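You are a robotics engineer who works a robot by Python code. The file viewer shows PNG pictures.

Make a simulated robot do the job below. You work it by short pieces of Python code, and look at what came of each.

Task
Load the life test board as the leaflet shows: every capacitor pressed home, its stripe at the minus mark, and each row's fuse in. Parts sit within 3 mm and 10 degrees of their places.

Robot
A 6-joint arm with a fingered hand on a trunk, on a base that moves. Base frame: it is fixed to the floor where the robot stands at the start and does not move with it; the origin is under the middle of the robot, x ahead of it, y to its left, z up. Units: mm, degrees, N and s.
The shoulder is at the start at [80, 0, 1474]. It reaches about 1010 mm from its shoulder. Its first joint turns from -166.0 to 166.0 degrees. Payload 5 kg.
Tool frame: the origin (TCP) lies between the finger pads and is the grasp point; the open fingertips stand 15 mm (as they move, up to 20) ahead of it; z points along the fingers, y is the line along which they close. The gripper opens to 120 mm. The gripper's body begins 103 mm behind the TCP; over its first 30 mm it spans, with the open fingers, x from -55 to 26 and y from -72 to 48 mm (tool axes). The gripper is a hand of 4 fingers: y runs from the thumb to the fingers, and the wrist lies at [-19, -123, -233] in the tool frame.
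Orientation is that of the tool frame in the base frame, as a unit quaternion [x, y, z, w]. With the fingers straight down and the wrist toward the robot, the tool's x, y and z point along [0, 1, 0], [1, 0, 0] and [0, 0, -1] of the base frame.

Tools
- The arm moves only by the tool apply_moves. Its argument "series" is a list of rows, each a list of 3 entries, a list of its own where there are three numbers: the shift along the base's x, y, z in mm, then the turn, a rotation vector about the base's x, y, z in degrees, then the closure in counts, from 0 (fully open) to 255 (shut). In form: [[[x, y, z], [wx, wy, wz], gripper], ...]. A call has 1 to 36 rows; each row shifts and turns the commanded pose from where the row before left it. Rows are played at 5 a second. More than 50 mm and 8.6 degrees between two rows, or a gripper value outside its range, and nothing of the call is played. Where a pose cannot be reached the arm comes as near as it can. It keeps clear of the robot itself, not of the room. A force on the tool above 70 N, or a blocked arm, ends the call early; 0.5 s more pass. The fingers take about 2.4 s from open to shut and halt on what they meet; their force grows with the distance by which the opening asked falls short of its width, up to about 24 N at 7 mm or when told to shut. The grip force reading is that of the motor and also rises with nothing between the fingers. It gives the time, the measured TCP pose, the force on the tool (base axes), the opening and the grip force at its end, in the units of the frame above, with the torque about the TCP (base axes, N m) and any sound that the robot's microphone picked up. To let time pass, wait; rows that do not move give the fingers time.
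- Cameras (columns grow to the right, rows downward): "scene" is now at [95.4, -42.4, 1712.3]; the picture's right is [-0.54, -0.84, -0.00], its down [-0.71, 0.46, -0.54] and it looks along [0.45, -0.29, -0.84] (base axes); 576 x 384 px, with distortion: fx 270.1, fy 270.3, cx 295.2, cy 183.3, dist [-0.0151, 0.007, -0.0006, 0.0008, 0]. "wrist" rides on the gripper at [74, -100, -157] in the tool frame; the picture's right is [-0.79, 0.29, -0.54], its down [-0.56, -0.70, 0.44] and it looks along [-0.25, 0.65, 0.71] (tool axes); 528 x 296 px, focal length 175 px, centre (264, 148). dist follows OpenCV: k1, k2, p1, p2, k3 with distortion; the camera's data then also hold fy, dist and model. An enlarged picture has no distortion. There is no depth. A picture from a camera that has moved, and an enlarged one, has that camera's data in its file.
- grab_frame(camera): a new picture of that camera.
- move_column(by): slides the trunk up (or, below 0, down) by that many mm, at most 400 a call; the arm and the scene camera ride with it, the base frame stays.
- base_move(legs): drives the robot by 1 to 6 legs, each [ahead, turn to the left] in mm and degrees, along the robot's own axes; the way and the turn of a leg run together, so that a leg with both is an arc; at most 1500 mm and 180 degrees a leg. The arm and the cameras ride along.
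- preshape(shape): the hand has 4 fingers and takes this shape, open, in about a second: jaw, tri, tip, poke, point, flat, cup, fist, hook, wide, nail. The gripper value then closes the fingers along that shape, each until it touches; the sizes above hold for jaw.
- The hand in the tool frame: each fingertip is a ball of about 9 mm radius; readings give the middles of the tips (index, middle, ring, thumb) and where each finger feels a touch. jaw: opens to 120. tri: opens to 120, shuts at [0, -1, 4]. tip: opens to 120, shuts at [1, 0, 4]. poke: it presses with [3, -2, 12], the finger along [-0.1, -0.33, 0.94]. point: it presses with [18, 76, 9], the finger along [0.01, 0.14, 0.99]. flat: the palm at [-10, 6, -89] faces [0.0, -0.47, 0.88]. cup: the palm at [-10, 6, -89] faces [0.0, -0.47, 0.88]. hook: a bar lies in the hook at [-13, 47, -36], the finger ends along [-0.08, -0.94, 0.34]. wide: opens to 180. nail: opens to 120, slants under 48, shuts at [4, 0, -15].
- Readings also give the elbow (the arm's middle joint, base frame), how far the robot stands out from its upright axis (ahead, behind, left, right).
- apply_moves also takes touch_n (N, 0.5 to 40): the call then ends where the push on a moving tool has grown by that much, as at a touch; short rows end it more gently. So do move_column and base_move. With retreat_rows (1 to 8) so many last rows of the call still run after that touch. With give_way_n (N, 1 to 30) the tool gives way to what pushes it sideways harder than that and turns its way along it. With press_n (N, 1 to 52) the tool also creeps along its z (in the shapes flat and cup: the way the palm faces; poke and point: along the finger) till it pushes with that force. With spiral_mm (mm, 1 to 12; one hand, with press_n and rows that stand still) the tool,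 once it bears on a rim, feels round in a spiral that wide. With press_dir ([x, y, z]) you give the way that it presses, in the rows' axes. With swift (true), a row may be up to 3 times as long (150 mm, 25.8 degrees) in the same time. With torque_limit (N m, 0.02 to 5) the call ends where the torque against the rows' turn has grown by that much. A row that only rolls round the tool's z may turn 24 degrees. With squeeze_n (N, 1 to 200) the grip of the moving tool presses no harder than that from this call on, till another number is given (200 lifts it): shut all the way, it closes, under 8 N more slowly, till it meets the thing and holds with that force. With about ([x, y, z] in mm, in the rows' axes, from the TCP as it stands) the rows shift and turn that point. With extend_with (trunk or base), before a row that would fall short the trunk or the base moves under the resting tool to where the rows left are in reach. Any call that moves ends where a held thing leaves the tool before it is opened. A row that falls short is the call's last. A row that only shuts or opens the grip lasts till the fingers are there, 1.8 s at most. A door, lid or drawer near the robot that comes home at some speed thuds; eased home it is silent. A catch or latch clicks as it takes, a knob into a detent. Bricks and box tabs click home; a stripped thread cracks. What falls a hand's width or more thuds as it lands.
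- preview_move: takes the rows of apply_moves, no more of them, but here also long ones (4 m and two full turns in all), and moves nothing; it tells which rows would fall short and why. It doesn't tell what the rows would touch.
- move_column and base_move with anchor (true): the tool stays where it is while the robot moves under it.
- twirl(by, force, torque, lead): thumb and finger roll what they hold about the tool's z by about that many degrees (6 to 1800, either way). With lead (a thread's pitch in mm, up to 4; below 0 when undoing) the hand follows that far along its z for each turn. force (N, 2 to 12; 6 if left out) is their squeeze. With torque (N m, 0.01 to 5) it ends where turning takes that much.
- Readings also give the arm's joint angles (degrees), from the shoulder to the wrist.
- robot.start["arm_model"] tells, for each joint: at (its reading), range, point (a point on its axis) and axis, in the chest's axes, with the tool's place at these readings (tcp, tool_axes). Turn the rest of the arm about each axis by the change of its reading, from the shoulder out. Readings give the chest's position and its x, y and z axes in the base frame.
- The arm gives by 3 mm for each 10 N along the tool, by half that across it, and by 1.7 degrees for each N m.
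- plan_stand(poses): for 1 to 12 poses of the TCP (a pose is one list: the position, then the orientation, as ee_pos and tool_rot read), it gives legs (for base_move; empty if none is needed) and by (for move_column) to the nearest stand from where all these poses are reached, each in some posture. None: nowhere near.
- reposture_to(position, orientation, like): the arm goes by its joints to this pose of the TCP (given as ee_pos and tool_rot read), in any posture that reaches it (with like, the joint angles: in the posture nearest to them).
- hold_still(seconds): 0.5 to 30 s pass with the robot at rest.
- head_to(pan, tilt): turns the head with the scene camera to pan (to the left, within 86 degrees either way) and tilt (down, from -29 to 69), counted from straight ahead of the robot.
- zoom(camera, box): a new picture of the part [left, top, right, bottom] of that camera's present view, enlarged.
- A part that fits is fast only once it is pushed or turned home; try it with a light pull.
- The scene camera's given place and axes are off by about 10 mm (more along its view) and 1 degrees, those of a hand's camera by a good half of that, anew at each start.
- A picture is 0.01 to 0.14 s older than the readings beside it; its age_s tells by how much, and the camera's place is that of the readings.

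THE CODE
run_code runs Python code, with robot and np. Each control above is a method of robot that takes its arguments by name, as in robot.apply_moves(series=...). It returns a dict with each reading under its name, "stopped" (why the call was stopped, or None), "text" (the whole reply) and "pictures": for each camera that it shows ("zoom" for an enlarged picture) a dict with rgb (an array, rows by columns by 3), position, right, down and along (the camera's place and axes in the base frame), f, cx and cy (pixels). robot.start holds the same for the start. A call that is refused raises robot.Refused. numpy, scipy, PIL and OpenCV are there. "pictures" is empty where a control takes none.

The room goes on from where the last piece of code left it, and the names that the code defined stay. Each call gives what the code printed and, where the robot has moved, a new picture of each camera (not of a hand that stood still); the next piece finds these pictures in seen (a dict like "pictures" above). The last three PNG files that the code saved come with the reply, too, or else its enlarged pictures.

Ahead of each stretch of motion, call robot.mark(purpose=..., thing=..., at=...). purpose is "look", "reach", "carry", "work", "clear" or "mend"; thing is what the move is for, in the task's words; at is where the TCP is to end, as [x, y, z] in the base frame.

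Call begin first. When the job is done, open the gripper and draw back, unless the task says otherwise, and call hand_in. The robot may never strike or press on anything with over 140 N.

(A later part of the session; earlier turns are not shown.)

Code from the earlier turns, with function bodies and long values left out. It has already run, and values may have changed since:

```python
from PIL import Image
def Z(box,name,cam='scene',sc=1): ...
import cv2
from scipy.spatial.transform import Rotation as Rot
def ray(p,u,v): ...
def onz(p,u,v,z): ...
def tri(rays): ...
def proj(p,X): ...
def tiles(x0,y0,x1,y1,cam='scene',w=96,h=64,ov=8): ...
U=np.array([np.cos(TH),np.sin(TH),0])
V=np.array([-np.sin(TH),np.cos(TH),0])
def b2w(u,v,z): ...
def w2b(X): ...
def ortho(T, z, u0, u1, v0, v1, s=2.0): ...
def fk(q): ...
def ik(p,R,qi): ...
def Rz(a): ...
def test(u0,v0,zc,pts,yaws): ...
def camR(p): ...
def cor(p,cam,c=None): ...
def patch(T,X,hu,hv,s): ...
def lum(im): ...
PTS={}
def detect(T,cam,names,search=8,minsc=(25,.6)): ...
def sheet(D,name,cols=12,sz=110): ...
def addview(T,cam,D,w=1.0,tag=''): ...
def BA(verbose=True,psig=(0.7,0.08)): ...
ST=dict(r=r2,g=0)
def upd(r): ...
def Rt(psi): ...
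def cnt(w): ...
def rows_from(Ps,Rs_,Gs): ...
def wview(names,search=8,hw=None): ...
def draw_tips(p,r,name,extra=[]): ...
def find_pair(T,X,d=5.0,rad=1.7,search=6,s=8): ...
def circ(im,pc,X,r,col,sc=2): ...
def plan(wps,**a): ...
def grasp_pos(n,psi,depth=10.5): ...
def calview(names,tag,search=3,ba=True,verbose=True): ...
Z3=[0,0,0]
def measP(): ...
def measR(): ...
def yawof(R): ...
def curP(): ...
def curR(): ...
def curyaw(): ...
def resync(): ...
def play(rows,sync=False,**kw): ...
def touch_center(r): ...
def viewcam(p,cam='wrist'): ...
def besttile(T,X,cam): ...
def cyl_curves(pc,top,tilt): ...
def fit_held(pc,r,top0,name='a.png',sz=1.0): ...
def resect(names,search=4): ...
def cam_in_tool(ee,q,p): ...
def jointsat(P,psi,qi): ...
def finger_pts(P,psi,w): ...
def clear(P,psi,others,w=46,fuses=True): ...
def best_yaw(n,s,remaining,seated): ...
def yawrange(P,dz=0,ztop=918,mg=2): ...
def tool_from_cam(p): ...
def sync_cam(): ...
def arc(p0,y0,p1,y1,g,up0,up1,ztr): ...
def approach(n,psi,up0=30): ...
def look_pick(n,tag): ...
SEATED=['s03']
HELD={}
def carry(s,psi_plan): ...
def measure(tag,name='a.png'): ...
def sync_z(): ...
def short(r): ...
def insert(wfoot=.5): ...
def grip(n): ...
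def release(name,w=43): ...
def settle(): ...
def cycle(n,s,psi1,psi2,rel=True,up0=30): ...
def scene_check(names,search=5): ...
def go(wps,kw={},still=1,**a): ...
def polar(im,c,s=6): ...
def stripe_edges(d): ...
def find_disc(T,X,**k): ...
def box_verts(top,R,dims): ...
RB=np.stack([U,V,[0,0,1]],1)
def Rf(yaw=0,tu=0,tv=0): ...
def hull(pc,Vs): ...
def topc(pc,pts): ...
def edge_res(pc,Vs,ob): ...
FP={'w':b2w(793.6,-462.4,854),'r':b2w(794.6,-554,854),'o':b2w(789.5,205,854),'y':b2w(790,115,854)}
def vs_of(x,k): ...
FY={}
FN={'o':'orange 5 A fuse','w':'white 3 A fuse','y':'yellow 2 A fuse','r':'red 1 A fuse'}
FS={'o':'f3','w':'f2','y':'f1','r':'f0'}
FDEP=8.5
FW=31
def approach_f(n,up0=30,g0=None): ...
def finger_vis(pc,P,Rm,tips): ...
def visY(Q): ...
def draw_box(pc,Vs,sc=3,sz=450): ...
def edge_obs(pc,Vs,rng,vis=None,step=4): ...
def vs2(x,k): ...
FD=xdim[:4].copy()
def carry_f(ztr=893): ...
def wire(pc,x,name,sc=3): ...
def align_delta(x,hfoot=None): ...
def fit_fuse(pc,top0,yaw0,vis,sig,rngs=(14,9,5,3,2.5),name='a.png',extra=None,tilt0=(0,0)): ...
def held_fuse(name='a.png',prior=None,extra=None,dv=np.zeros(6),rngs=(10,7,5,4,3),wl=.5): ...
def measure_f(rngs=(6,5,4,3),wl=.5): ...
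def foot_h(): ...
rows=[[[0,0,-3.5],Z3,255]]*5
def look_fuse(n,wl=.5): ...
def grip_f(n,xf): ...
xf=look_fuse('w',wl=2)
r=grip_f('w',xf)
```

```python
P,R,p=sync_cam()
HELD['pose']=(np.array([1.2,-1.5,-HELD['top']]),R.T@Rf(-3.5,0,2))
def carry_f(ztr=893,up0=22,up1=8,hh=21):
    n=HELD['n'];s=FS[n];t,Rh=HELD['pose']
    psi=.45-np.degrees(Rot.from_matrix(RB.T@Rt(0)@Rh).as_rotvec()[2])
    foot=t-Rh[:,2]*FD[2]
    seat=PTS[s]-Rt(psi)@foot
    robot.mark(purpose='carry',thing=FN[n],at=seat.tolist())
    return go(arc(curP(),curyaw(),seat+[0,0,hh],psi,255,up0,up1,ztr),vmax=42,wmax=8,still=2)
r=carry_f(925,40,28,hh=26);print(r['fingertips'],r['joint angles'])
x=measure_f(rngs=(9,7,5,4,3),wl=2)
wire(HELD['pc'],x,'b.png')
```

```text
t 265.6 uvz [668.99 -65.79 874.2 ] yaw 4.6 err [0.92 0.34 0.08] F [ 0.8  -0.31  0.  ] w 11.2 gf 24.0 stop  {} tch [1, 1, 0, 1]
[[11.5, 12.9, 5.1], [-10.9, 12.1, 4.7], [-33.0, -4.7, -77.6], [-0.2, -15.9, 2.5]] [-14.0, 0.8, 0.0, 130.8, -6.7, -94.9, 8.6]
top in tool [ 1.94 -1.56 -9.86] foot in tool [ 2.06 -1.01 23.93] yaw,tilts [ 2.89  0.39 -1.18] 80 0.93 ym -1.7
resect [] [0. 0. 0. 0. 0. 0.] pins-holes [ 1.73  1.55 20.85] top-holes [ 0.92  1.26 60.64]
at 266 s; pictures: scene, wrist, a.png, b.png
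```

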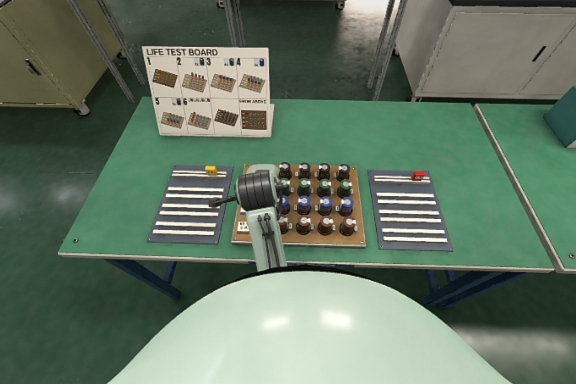

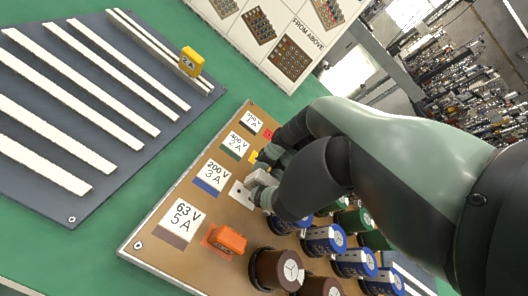

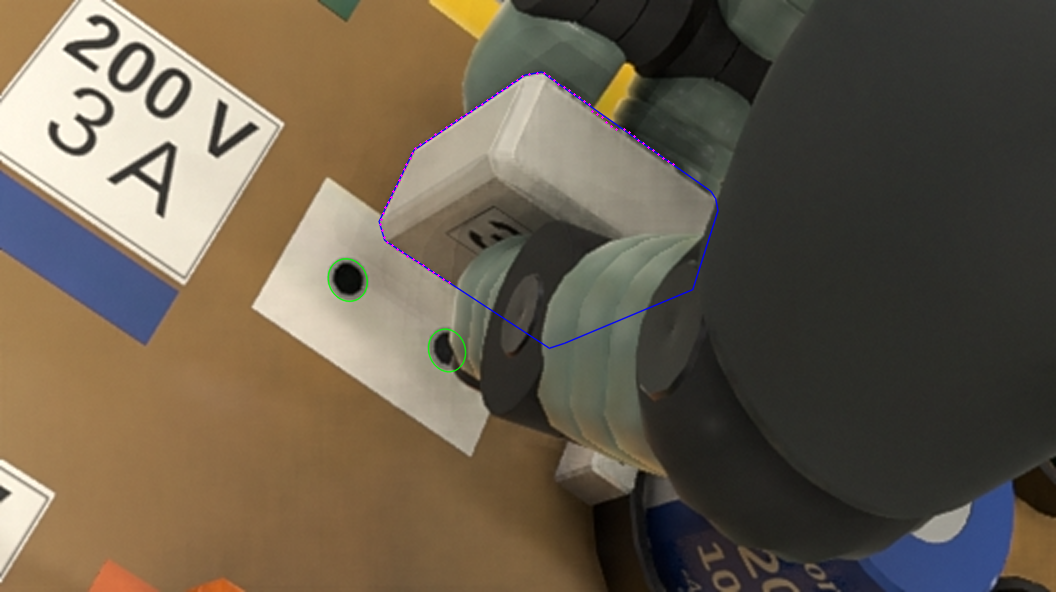

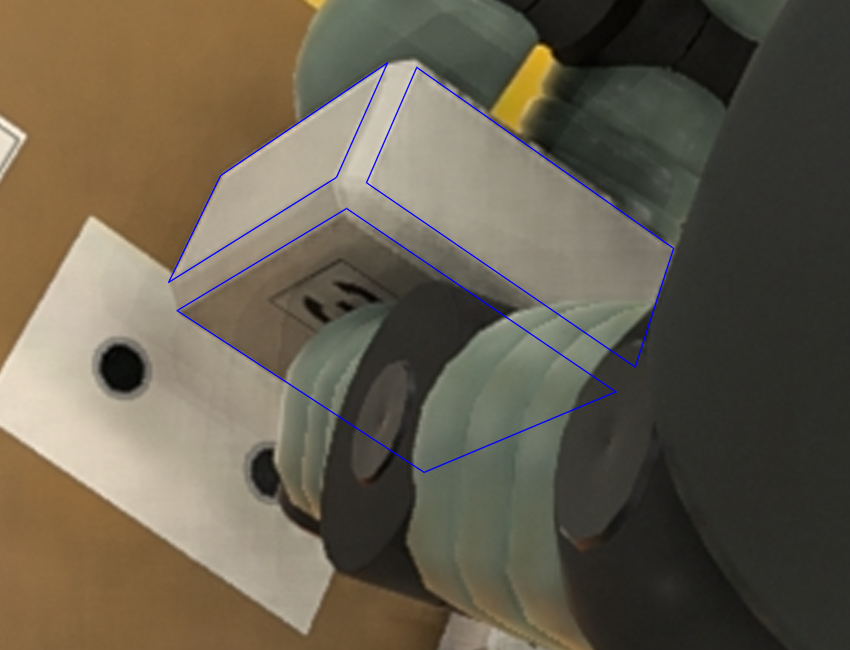

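```python
def align_f(x,hto=16.5,wl=.5):
    d,w,h=align_delta(x);print('align',w2b(d),w2b(w),round(h,1))
    assert np.linalg.norm(d)<8 and np.abs(w).max()<8
    rows=[[(d*f-[0,0,(h-hto)*f]).tolist(),(w*f).tolist(),255] for f in(.55,.45)]+[[Z3,Z3,255]]*2
    t=robot.preview_move(series=rows+[[[0,0,-8],Z3,255]]*4)['text'];assert t.startswith('every'),t
    HELD['pose']=HELD['pose2'];play(rows);return measure_f(wl=wl)
def insert_f(x):
    d,w,h=align_delta(x);print('last',w2b(d),w2b(w),round(h,1))
    assert np.linalg.norm(d)<2.5 and np.abs(w).max()<2.5
    HELD['pose']=HELD['pose2']
    robot.mark(purpose='work',thing=FN[HELD['n']],at=(curP()+d-[0,0,h]).tolist())
    rows=[[(d*.9+[0,0,-1.5]).tolist(),(w*.7).tolist(),255]]+[[[0,0,-(h+16)/8],Z3,255]]*8
    r=play(rows,touch_n=15)
    if r['stopped']: sync_z()
    fh=foot_h();print('foot above board %.1f'%fh,r.get('heard'),r['wrist_torque'])
    Z([215,160,303,226],'wr.png',cam='wrist',sc=2)
    ok=r.get('heard')=='snap' and fh<1.5
    if ok: SEATED.append(FS[HELD['n']])
    return ok
x=align_f(x,wl=2)
print(insert_f(x))
```

```text
align [-1.21 -1.39  0.  ] [-0.4   1.18 -2.44] 26.9
t 266.6 uvz [666.74 -67.1  863.  ] yaw 2.3 err [-0.11  0.43 -0.76] F [-0.12 -0.34  0.5 ] w 11.2 gf 24.5 stop  {} tch [1, 1, 0, 1]
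top in tool [ 1.88 -1.62 -9.87] foot in tool [ 2.05 -1.06 23.92] yaw,tilts [ 0.84  0.13 -0.07] 80 0.93 ym -1.7
resect [] [0. 0. 0. 0. 0. 0.] pins-holes [ 0.61 -1.02  7.19] top-holes [ 0.56 -1.11 46.98]
last [-0.59  1.08  0.  ] [-0.13  0.07 -0.39] 13.2
t 269.0 uvz [667.   -66.52 845.9 ] yaw 1.7 err [ 0.67  0.04 12.82] F [ 2.16 -0.37  2.9 ] w 11.3 gf 24.0 stop stopped in row 9: the force on the tool changed by {'heard': 'snap'} tch [1, 1, 0, 1]
foot above board -0.3 snap [-0.02, -0.04, -0.05]
True
at 269 s; pictures: scene, wrist, a.png, wr.png
```

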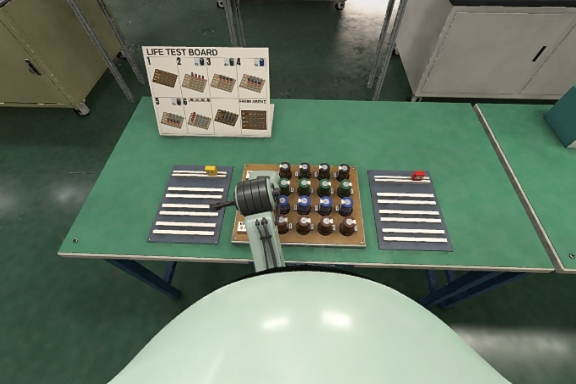

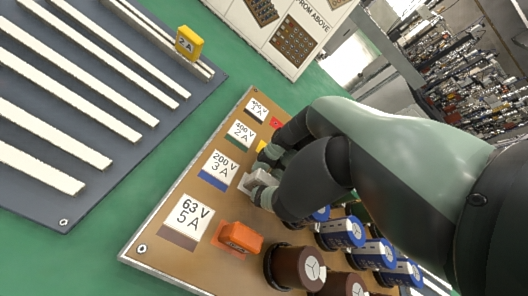

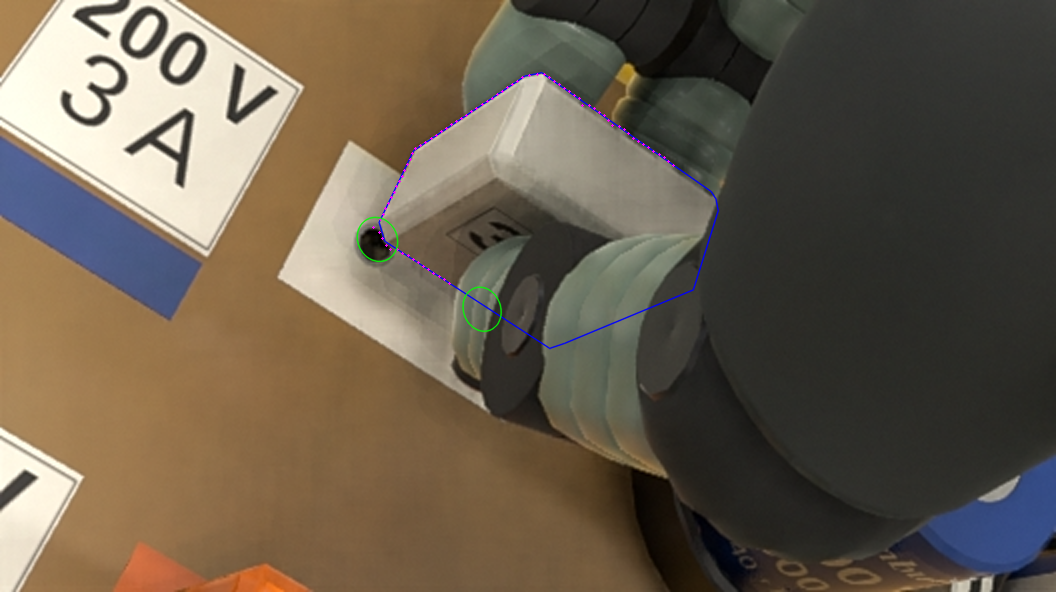

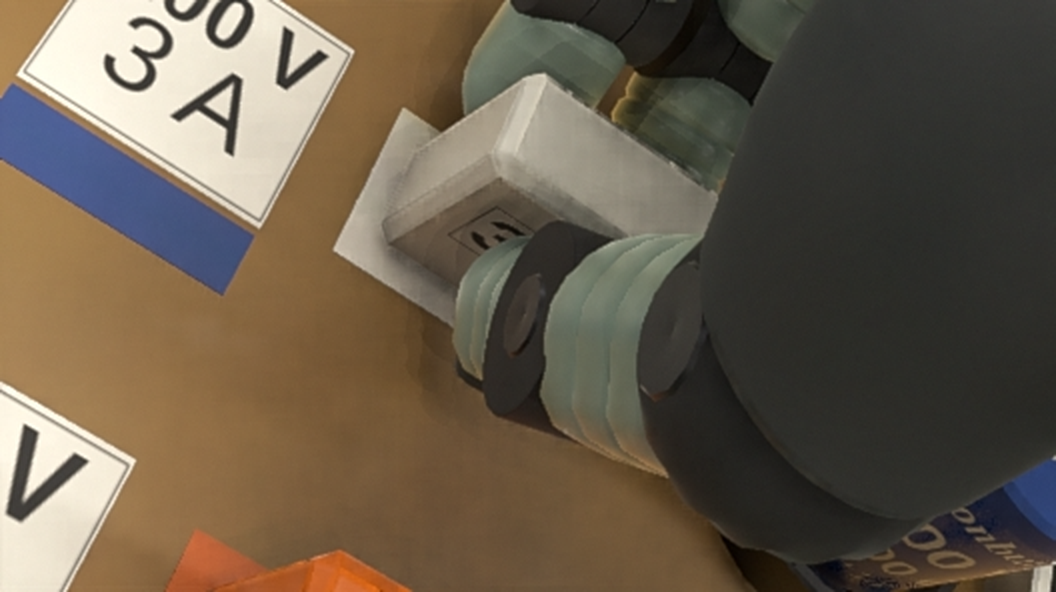

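```python
def approach_f(n,up0=30,ztr=912):
    tg=FP[n]-[0,0,FDEP];robot.mark(purpose='reach',thing=FN[n],at=tg.tolist())
    rows=plan(arc(curP(),curyaw(),tg+[0,0,34],.4,cnt(FW),up0,0,ztr),vmax=45,wmax=8)
    rows+=[[Z3,Z3,cnt(FW)]]
    t=robot.preview_move(series=rows)['text']
    if not t.startswith('every row'): raise RuntimeError(t)
    return play(rows)
release('white 3 A fuse',w=FW)
r=approach_f('y',up0=28,ztr=892)
xf=look_fuse('y')
r=grip_f('y',xf)
x,HELD['pose'],pc=held_fuse('b.png')
r=carry_f(892,22,8,hh=24);print(r['fingertips'])
x=measure_f(rngs=(12,9,7,5,4,3))
```

```text
t 270.5 uvz [665.94 -66.38 844.7 ] yaw 1.7 err [-0.39  0.18 -1.2 ] F [-0.16 -0.97  0.7 ] w 29.6 gf 0.1 stop  {} tch []
t 273.0 uvz [790.69 117.61 877.7 ] yaw 0.7 err [ 1.38  1.87 -1.55] F [-0.61  0.36  0.4 ] w 29.7 gf 0.1 stop  {} tch []
fuse-map [1.14 0.77 0.06] [-0.45  0.    0.01] 86 0.8255813953488372 in tool [-1.37 -0.2  24.84]
descent [ -0.07  -1.02 -33.39]
t 275.7 uvz [790.35 115.35 843.6 ] yaw 0.2 err [ 1.11  0.64 -2.26] F [ 0.34 -0.53  0.9 ] w 11.5 gf 23.8 stop  {} tch [1, 1, 0, 1]
fuse was at [ 1.    0.3  -7.66] [[12.1, 14.6, 4.1], [-12.1, 14.0, 3.9], [-33.3, -7.3, -72.6], [-0.1, -14.0, 2.9]]
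top in tool [ 0.67  1.67 -8.43] foot in tool [ 0.75  0.31 25.33] yaw,tilts [-1.56  0.22  2.34] 76 0.88 ym 0.2
t 278.0 uvz [724.85 -64.06 872.6 ] yaw 2.3 err [-2.01  1.35 -0.95] F [-0.29  0.34 -0.6 ] w 11.1 gf 24.0 stop  {} tch [1, 1, 0, 1]
[[10.4, 15.0, 4.4], [-12.1, 14.0, 3.9], [-33.2, -4.8, -77.8], [-0.1, -14.0, 2.9]]
top in tool [ 0.29  1.71 -8.45] foot in tool [ 0.16  0.09 25.31] yaw,tilts [ 0.94 -0.25  2.58] 76 0.86 ym 0.2
resect [] [0. 0. 0. 0. 0. 0.] pins-holes [-1.43  1.11 16.6 ] top-holes [ 0.36  1.3  56.36]
at 278 s; pictures: scene, wrist, c.png, b.png, a.png
```

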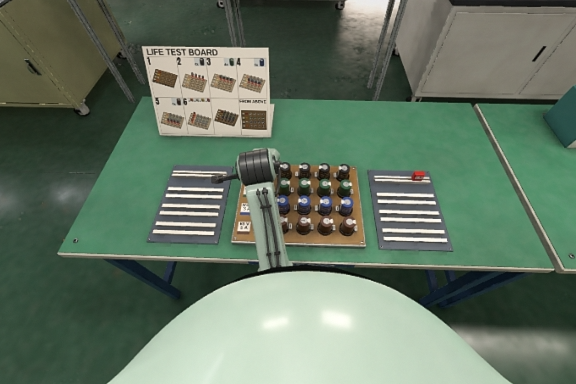

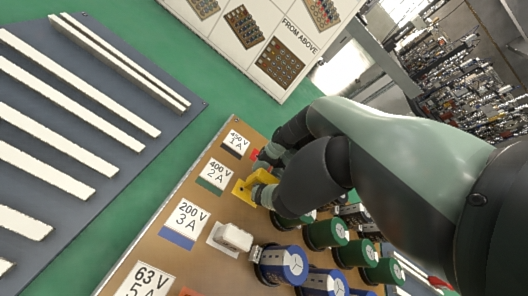

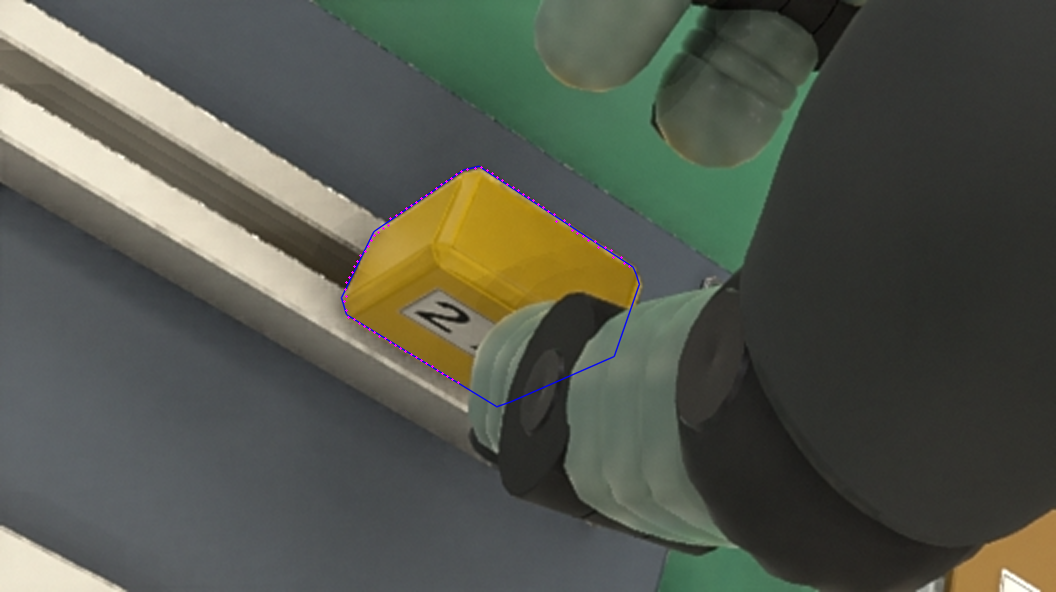

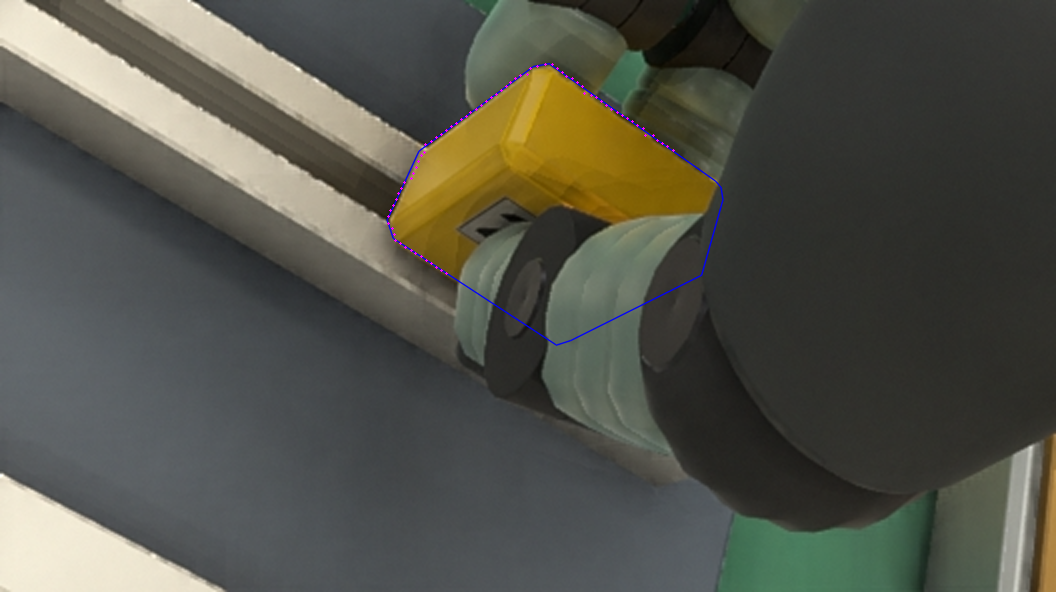

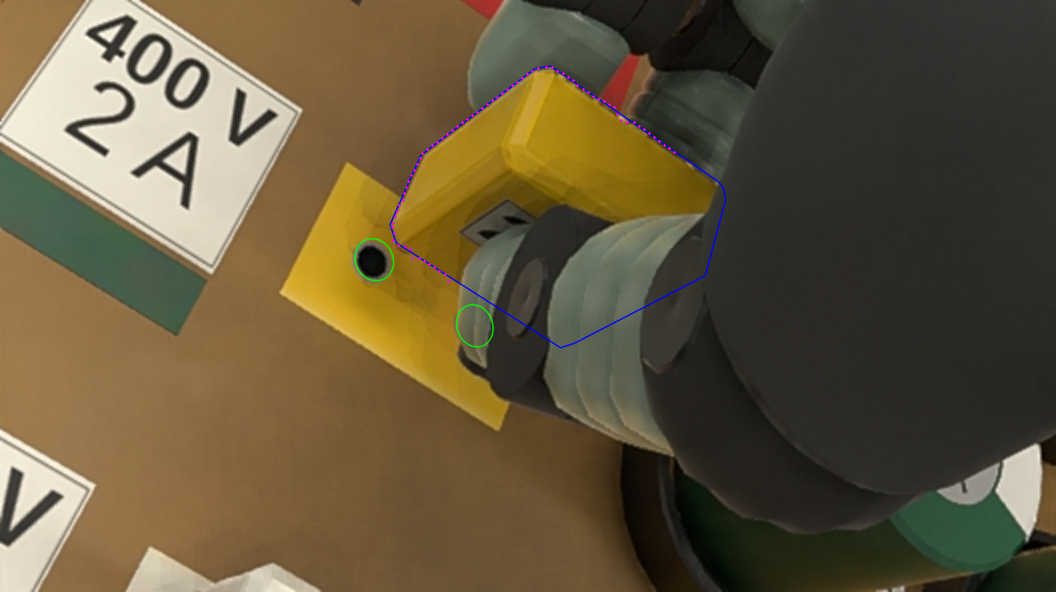

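```python
x=align_f(x,hto=17.5)
print(insert_f(x))
```

```text
align [ 0.02 -1.25  0.  ] [ 0.26 -2.58 -0.49] 22.6
t 278.9 uvz [725.73 -64.65 867.1 ] yaw 1.7 err [-1.14  2.01 -1.32] F [ 1.14 -0.01 -0.9 ] w 11.1 gf 24.0 stop  {} tch [1, 1, 0, 1]
top in tool [ 0.24  1.77 -8.46] foot in tool [ 0.14  0.18 25.3 ] yaw,tilts [ 0.71 -0.2  -0.14] 75 0.89 ym 0.2
resect [] [0. 0. 0. 0. 0. 0.] pins-holes [-0.48 -0.33 11.89] top-holes [-0.57 -0.2  51.68]
last [0.55 0.23 0.  ] [ 0.2   0.14 -0.26] 17.9
t 281.1 uvz [727.2  -65.92 848.3 ] yaw 1.7 err [-0.17  0.53 15.26] F [0.81 1.66 2.7 ] w 10.0 gf 24.1 stop stopped in row 9: the force on the tool changed by {'heard': 'snap'} tch [1, 1, 0, 1]
foot above board -0.4 snap [0.03, -0.02, -0.01]
True
at 281 s; pictures: scene, wrist, a.png, wr.png
```

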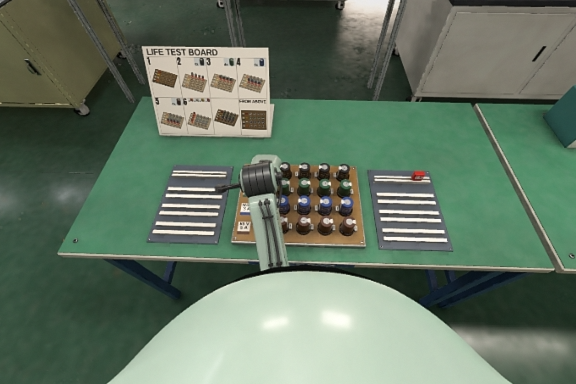

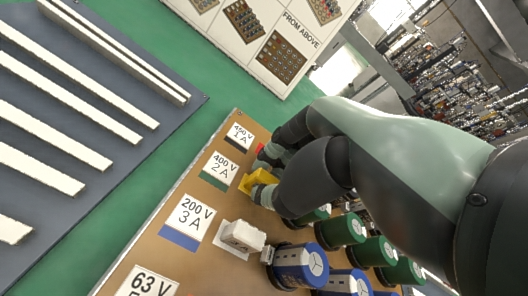

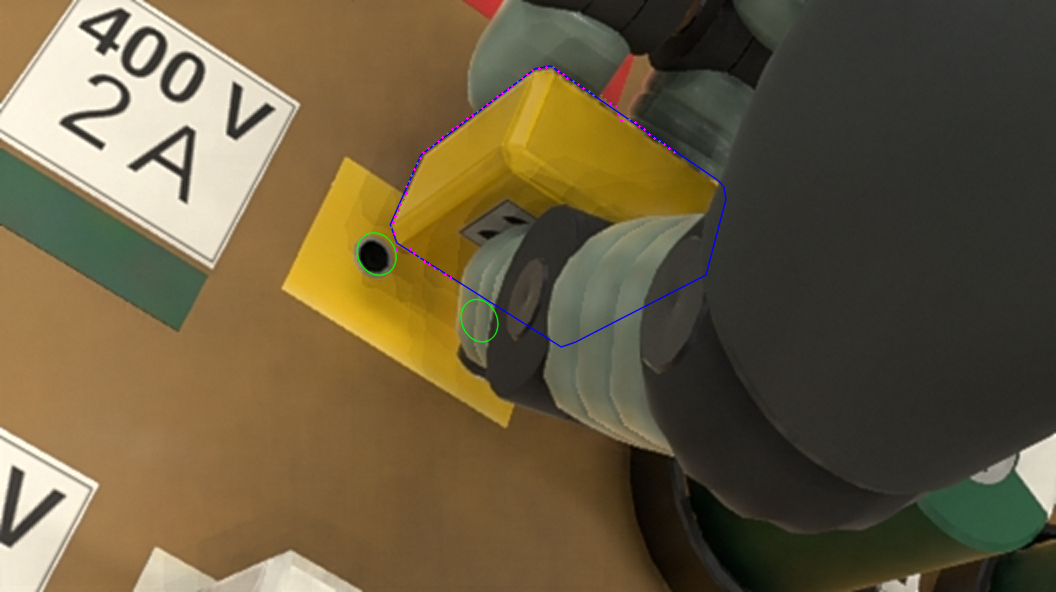

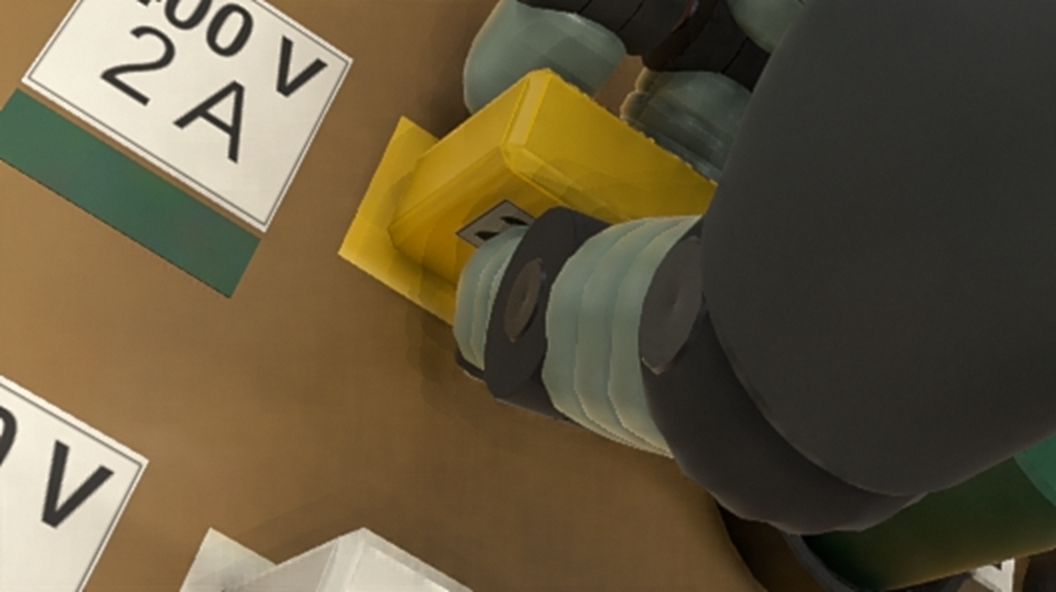

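```python
release('yellow 2 A fuse',w=FW)
r=approach_f('r',up0=42,ztr=912)
xf=look_fuse('r')
r=grip_f('r',xf)
x,HELD['pose'],pc=held_fuse('b.png')
r=carry_f(926,35,28,hh=25);print(r['fingertips'])
x=measure_f(rngs=(12,9,7,5,4,3))
```

```text
t 282.6 uvz [727.49 -66.26 847.6 ] yaw 1.7 err [ 0.12  0.19 -0.7 ] F [-0.08  0.29 -0.6 ] w 31.1 gf 0.1 stop  {} tch []
t 286.4 uvz [ 795.14 -554.47  878.7 ] yaw 0.6 err [ 0.83  0.18 -0.55] F [-0.68  0.24 -0.3 ] w 31.4 gf 0.0 stop  {} tch []
fuse-map [ 0.9  -0.77 -0.03] [ 0.47 -0.02 -1.78] 85 0.9058823529411765 in tool [-0.4  -0.51 25.96]
descent [ -0.07  -0.22 -34.11]
t 288.9 uvz [ 793.71 -554.12  843.4 ] yaw 0.3 err [-0.53  0.75 -1.74] F [ 1.14  0.4  -0.1 ] w 11.5 gf 23.9 stop  {} tch [1, 1, 0, 1]
fuse was at [ 0.21 -1.52 -9.04] [[12.7, 12.5, 4.5], [-11.5, 13.4, 5.2], [-32.2, -8.0, -68.7], [0.0, -17.4, 2.8]]
top in tool [ 0.81 -2.94 -9.4 ] foot in tool [ 0.49 -1.05 24.34] yaw,tilts [-0.24 -0.42 -3.35] 76 0.92 ym -2.2
t 293.2 uvz [790.61 -64.6  873.  ] yaw 1.3 err [ 0.41  0.03 -0.55] F [ 0.71 -0.33 -0.7 ] w 9.0 gf 23.6 stop  {} tch [1, 1, 0, 1]
[[13.0, 11.8, 4.9], [-11.7, 11.7, 4.5], [-32.8, -4.7, -78.0], [0.0, -17.4, 2.8]]
top in tool [ 0.61 -2.48 -9.42] foot in tool [ 0.94 -1.91 24.37] yaw,tilts [ 0.1   0.74 -1.15] 77 0.84 ym -2.8
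resect [] [0. 0. 0. 0. 0. 0.] pins-holes [-0.56  1.76 18.45] top-holes [-1.36  1.25 58.23]
at 293 s; pictures: scene, wrist, c.png, b.png, a.png
```

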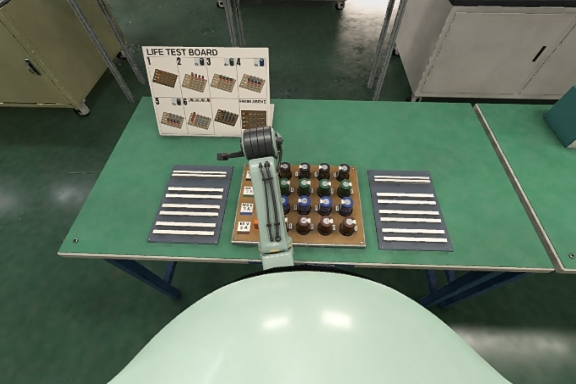

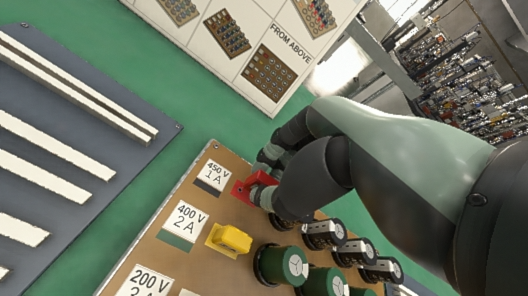

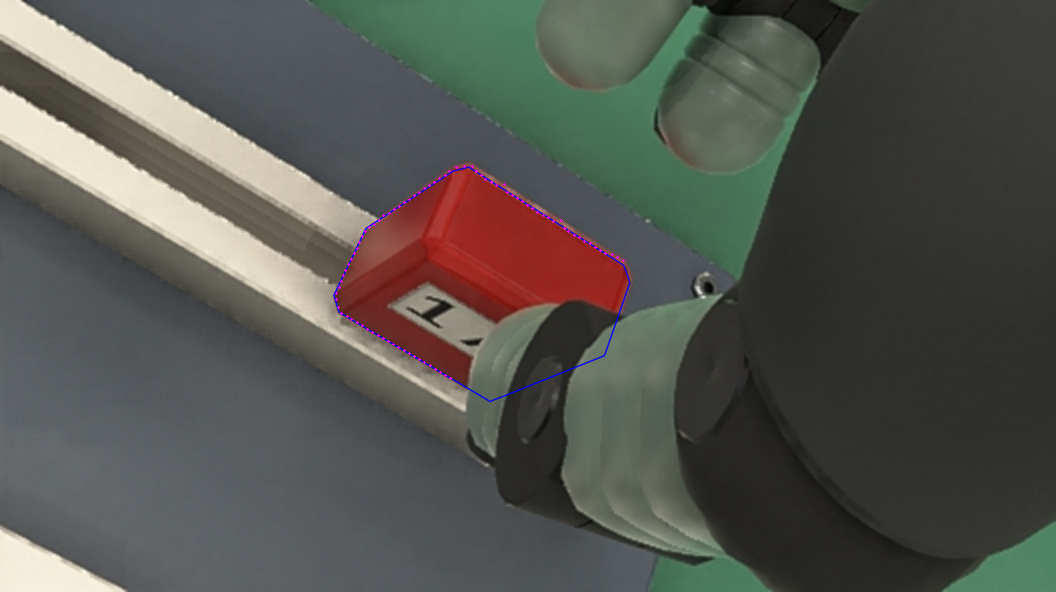

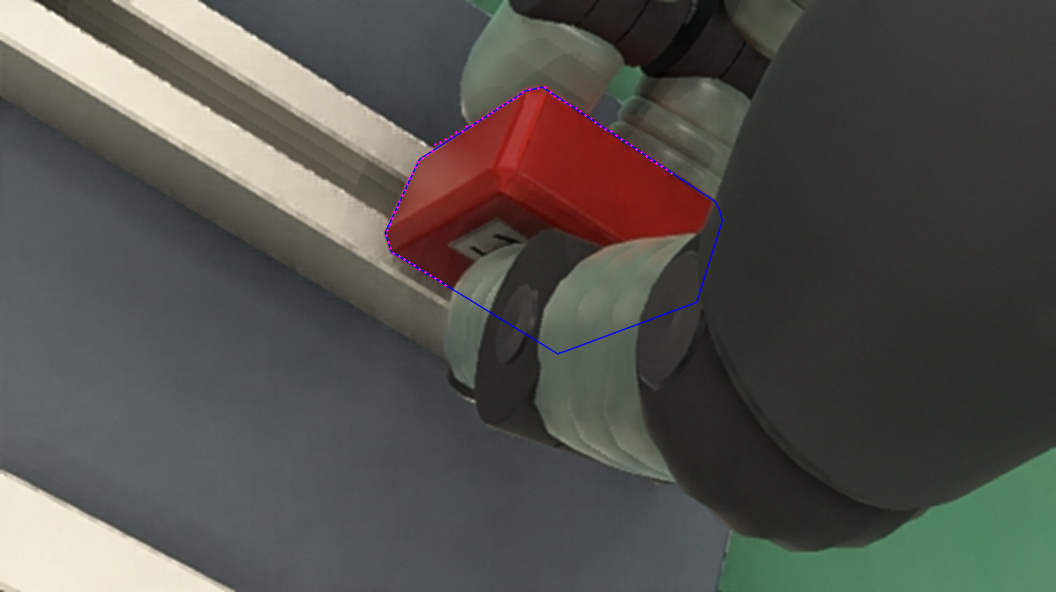

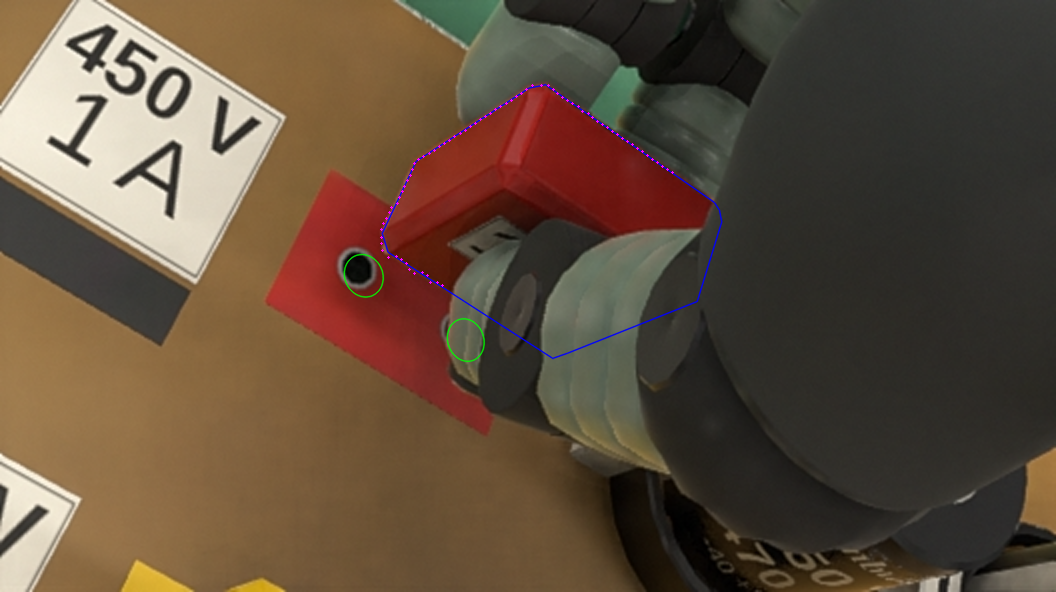

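```python
def resect(names,search=3):
    s=FS[HELD['n']];pf=Z([215,160,303,226],None,cam='wrist');pc=cor(pf,'wrist')
    X=PTS[s]+V*9.5+U*(-.07);sc=10;im=patch([pc],X,6,6,sc).astype(np.float32)
    dark=np.clip(1-im.max(-1)/60,0,1)
    yy,xx=np.mgrid[-30:31,-30:31]/sc;k=(np.hypot(xx,yy)<2.3).astype(np.float32)
    M=cv2.matchTemplate(dark,k,cv2.TM_CCOEFF_NORMED);cy,cx=np.array(np.unravel_index(M.argmax(),M.shape))+30
    off=U*(60-cy)/sc+V*(60-cx)/sc;print('hole seen off by',w2b(off),round(float(M.max()),2))
    if M.max()<.75: off=off*0
    return np.r_[camR(pf).T@(-off),0,0,0],{},[]
def align_delta(x,hfoot=None):
    s=FS[HELD['n']];Rx=Rf(*x[3:]);dR=Rf(.45)@Rx.T
    P,R,p=sync_cam();foot=x[:3]-Rx[:,2]*FD[2]
    newfoot=P+dR@(foot-P);d=PTS[s]-newfoot;h=-d[2];d[2]=0
    return d,np.degrees(Rot.from_matrix(dR).as_rotvec()),h
HELD['pose']=HELD['pose2'];x=measure_f()
x=align_f(x,hto=19)
```

```text
hole seen off by [0.5 1.4 0. ] 0.96
top in tool [ 0.6  -2.47 -9.42] foot in tool [ 0.98 -2.02 24.37] yaw,tilts [-0.07  0.83 -0.94] 77 0.84 ym -2.8
resect [] [ 0.95  1.15 -0.    0.    0.    0.  ] pins-holes [-1.19  0.41 18.45] top-holes [-1.84 -0.17 58.24]
align [1.68 0.06 0.  ] [-0.83  0.94  0.52] 24.5
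t 294.2 uvz [791.55 -63.84 868.1 ] yaw 1.8 err [-0.33  0.73  0.05] F [-0.17  0.27 -0.7 ] w 9.5 gf 23.9 stop  {} tch [1, 1, 0, 1]
hole seen off by [ 1.2 -0.1  0. ] 0.97
top in tool [ 0.42 -1.86 -9.45] foot in tool [ 0.61 -2.4  24.34] yaw,tilts [-1.71 -0.46  1.62] 71 0.93 ym -2.0
resect [] [-0.46  0.77 -0.81  0.    0.    0.  ] pins-holes [-0.71 -0.36 13.94] top-holes [ 0.42 -0.06 53.72]
at 294 s; pictures: scene, wrist, a.png
```

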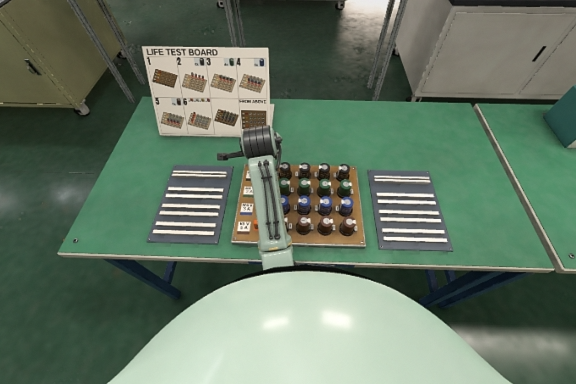

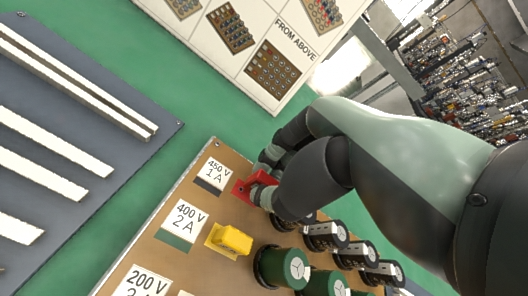

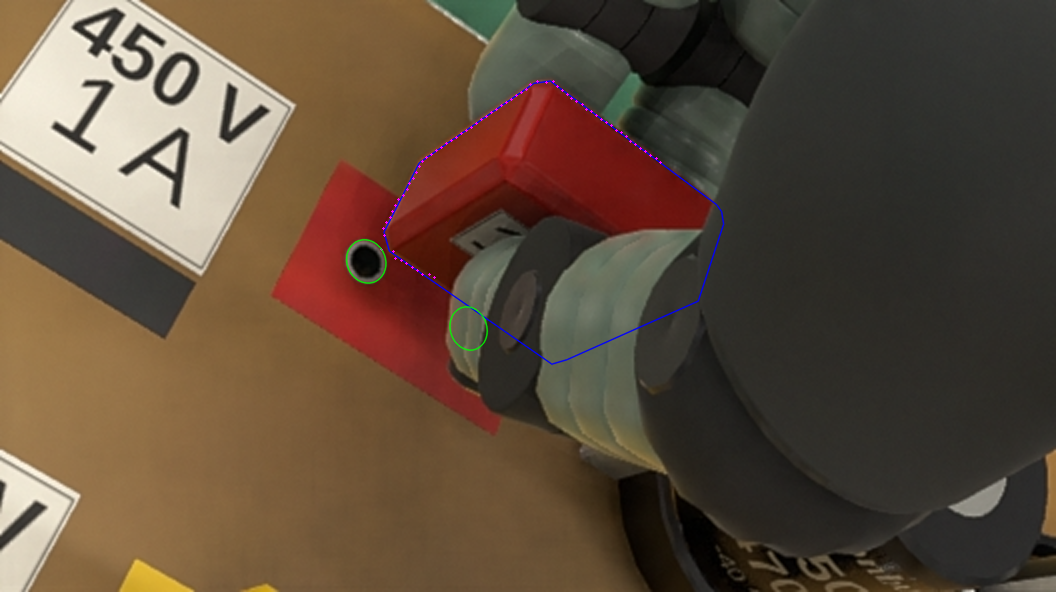

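```python
print(insert_f(x))
```

```text
last [-0.14  0.26  0.  ] [ 0.46 -1.62  2.16] 19.8
t 296.4 uvz [792.67 -64.58 847.2 ] yaw 3.3 err [ 0.92 -0.24 16.49] F [-0.63  0.04  2.  ] w 10.0 gf 23.8 stop stopped in row 9: the force on the tool changed by {'heard': 'snap'} tch [1, 1, 0, 1]
foot above board -0.6 snap [0.01, 0.03, 0.01]
True
at 296 s; pictures: scene, wrist, wr.png
```

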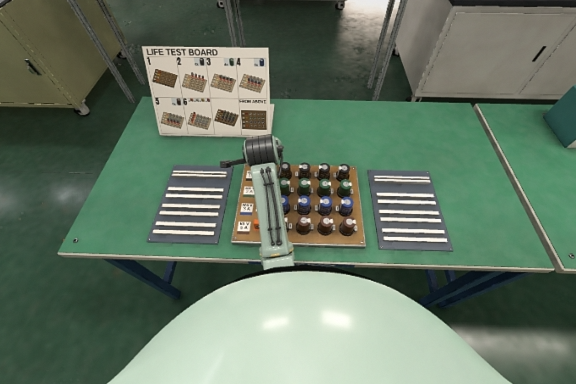

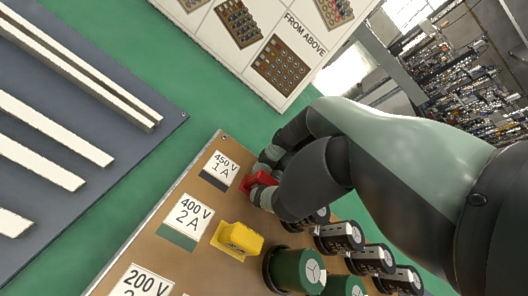

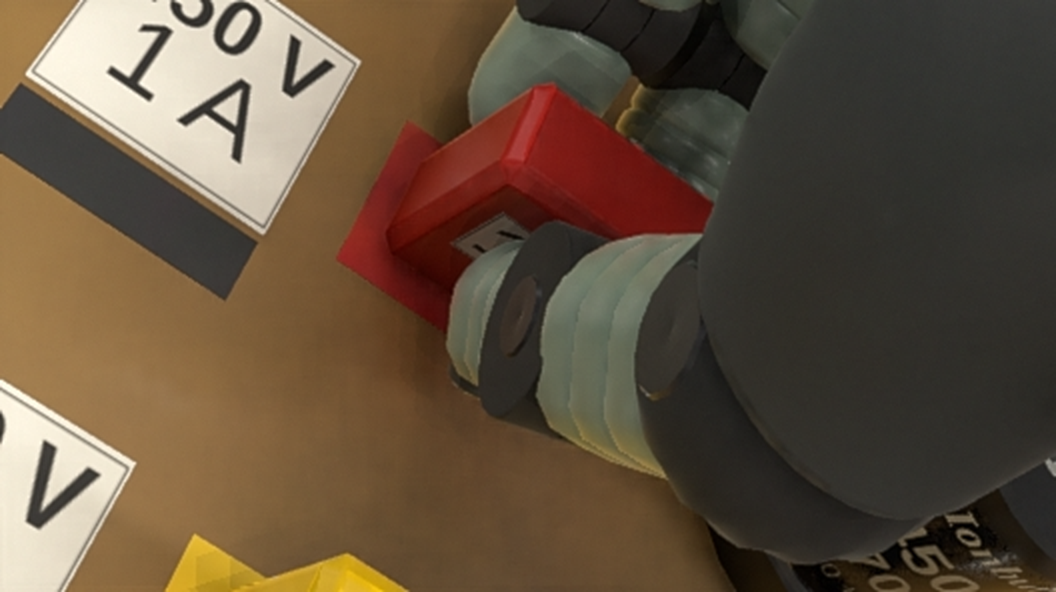

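```python
release('red 1 A fuse',w=FW)
end=b2w(660,200,960);p0=curP()
robot.mark(purpose='clear',thing='life test board',at=end.tolist())
rows=plan([(p0+[0,0,40],curyaw(),0),(np.r_[(p0*.85+end*.15)[:2],925],curyaw()+3,0),(end,25,0)],vmax=42)
for w in rows[:4]: w[2]=cnt(FW)
rows+=[[Z3,Z3,0]]
t=robot.preview_move(series=rows)['text'];print(t)
if t.startswith('every'): r=play(rows)
```

```text
t 298.0 uvz [793.36 -62.85 846.3 ] yaw 3.3 err [ 1.6   1.49 -0.9 ] F [ 0.1   0.03 -0.5 ] w 29.9 gf 0.0 stop  {} tch []
every row is in reach
fingertips at the last pose, as now bent (base frame): [[710.0, 42.0, 954.0], [714.0, 20.0, 954.0], [687.0, -7.0, 1025.0], [663.0, 22.0, 955.0]]
t 300.9 uvz [659.   200.28 959.  ] yaw 25.4 err [-1.01  0.28 -1.  ] F [-0.09 -0.85  0.4 ] w 113.8 gf 0.1 stop  {} tch []
at 301 s; pictures: scene, wrist
```

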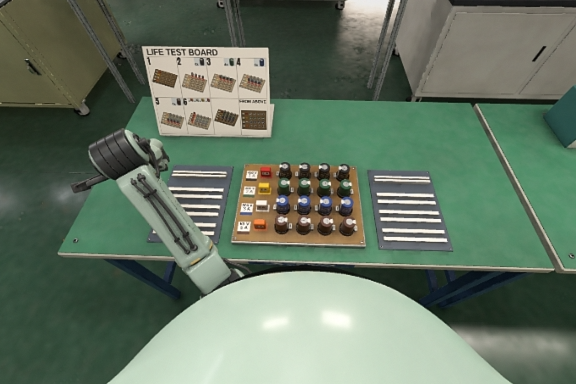

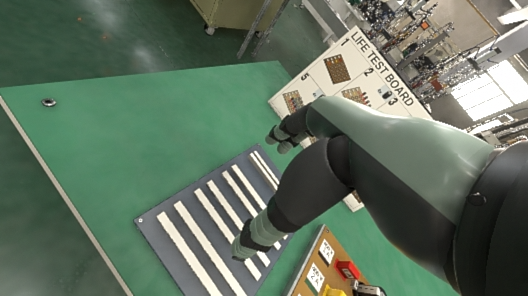

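```python
Df=scene_check({f's{i}{j}':PTS[f's{i}{j}']+[0,0,50.2] for i in range(4) for j in range(4)})
TF=tiles(226,152,372,250);TFc=[cor(p,'scene') for p in TF]
Image.fromarray(ortho(TFc,870,560,850,-370,20,3)).save('fin.png')
ims=[]
for n,s in FS.items():
    top=PTS[s]+[0,0,FD[2]];pc=besttile(TF,top-[0,0,17],'scene')
    x,no,inl=fit_fuse(pc,top,.45,None,np.array([3,3,.3,3,.3,.3]),rngs=(4,3,2),name=None)
    print(n,w2b(x[:3]-top),x[3:],no,round(inl,2));ims.append(draw_box(pc,box_verts(top,Rf(.45),FD),sz=300))
Image.fromarray(np.hstack(ims)).save('a.png')
Z([140,44,275,140],'leaf.png',sc=2);
```

```text
s00 [-0.6 -0.6] r 8.85 ang 90.5 wid 48 sc 106 map 0
s01 [-0.5 -0.3] r 8.83 ang 90.5 wid 48 sc 99 map 0
s02 [-0.3 -0.4] r 8.85 ang 90.5 wid 48 sc 94 map 0
s03 [-2.   0.1] r 9.05 ang 90.0 wid 50 sc 95 map 0
s10 [-0.6 -0.6] r 8.86 ang -89.5 wid 48 sc 95 map 0
s11 [1.2 0.1] r 8.77 ang -89.5 wid 47 sc 90 map 0
s12 [-0.5  0.3] r 8.86 ang -90.0 wid 48 sc 93 map 0
s13 [-0.5 -0.2] r 8.85 ang -89.5 wid 48 sc 87 map 0
s20 [-0.7  0.2] r 8.89 ang 90.5 wid 49 sc 111 map 0
s21 [-0.1 -0.6] r 8.86 ang 90.5 wid 48 sc 103 map 0
s22 [-0.4 -1. ] r 8.90 ang 90.5 wid 49 sc 100 map 0
s23 [-0.3  0.2] r 8.89 ang 90.5 wid 49 sc 95 map 0
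s30 [-0.4 -0.1] r 8.88 ang -89.5 wid 48 sc 122 map 0
s31 [-0.5 -0.5] r 8.90 ang -89.5 wid 48 sc 119 map 0
s32 [-0.5 -0.2] r 8.88 ang -89.5 wid 48 sc 120 map 0
s33 [-0.5 -0.5] r 8.87 ang -90.0 wid 48 sc 112 map 0
o [-0.26 -0.   -0.02] [ 0.39 -0.04 -0.12] 70 0.9
w [0.15 0.13 0.02] [ 0.09 -0.12  0.78] 67 0.94
y [ 1.61 -0.54  0.01] [ 0.87 -0.07  5.56] 70 0.77
r [-0.1  -0.15 -0.01] [0.32 0.02 0.  ] 64 0.86
at 308 s; pictures: fin.png, a.png, leaf.png
```

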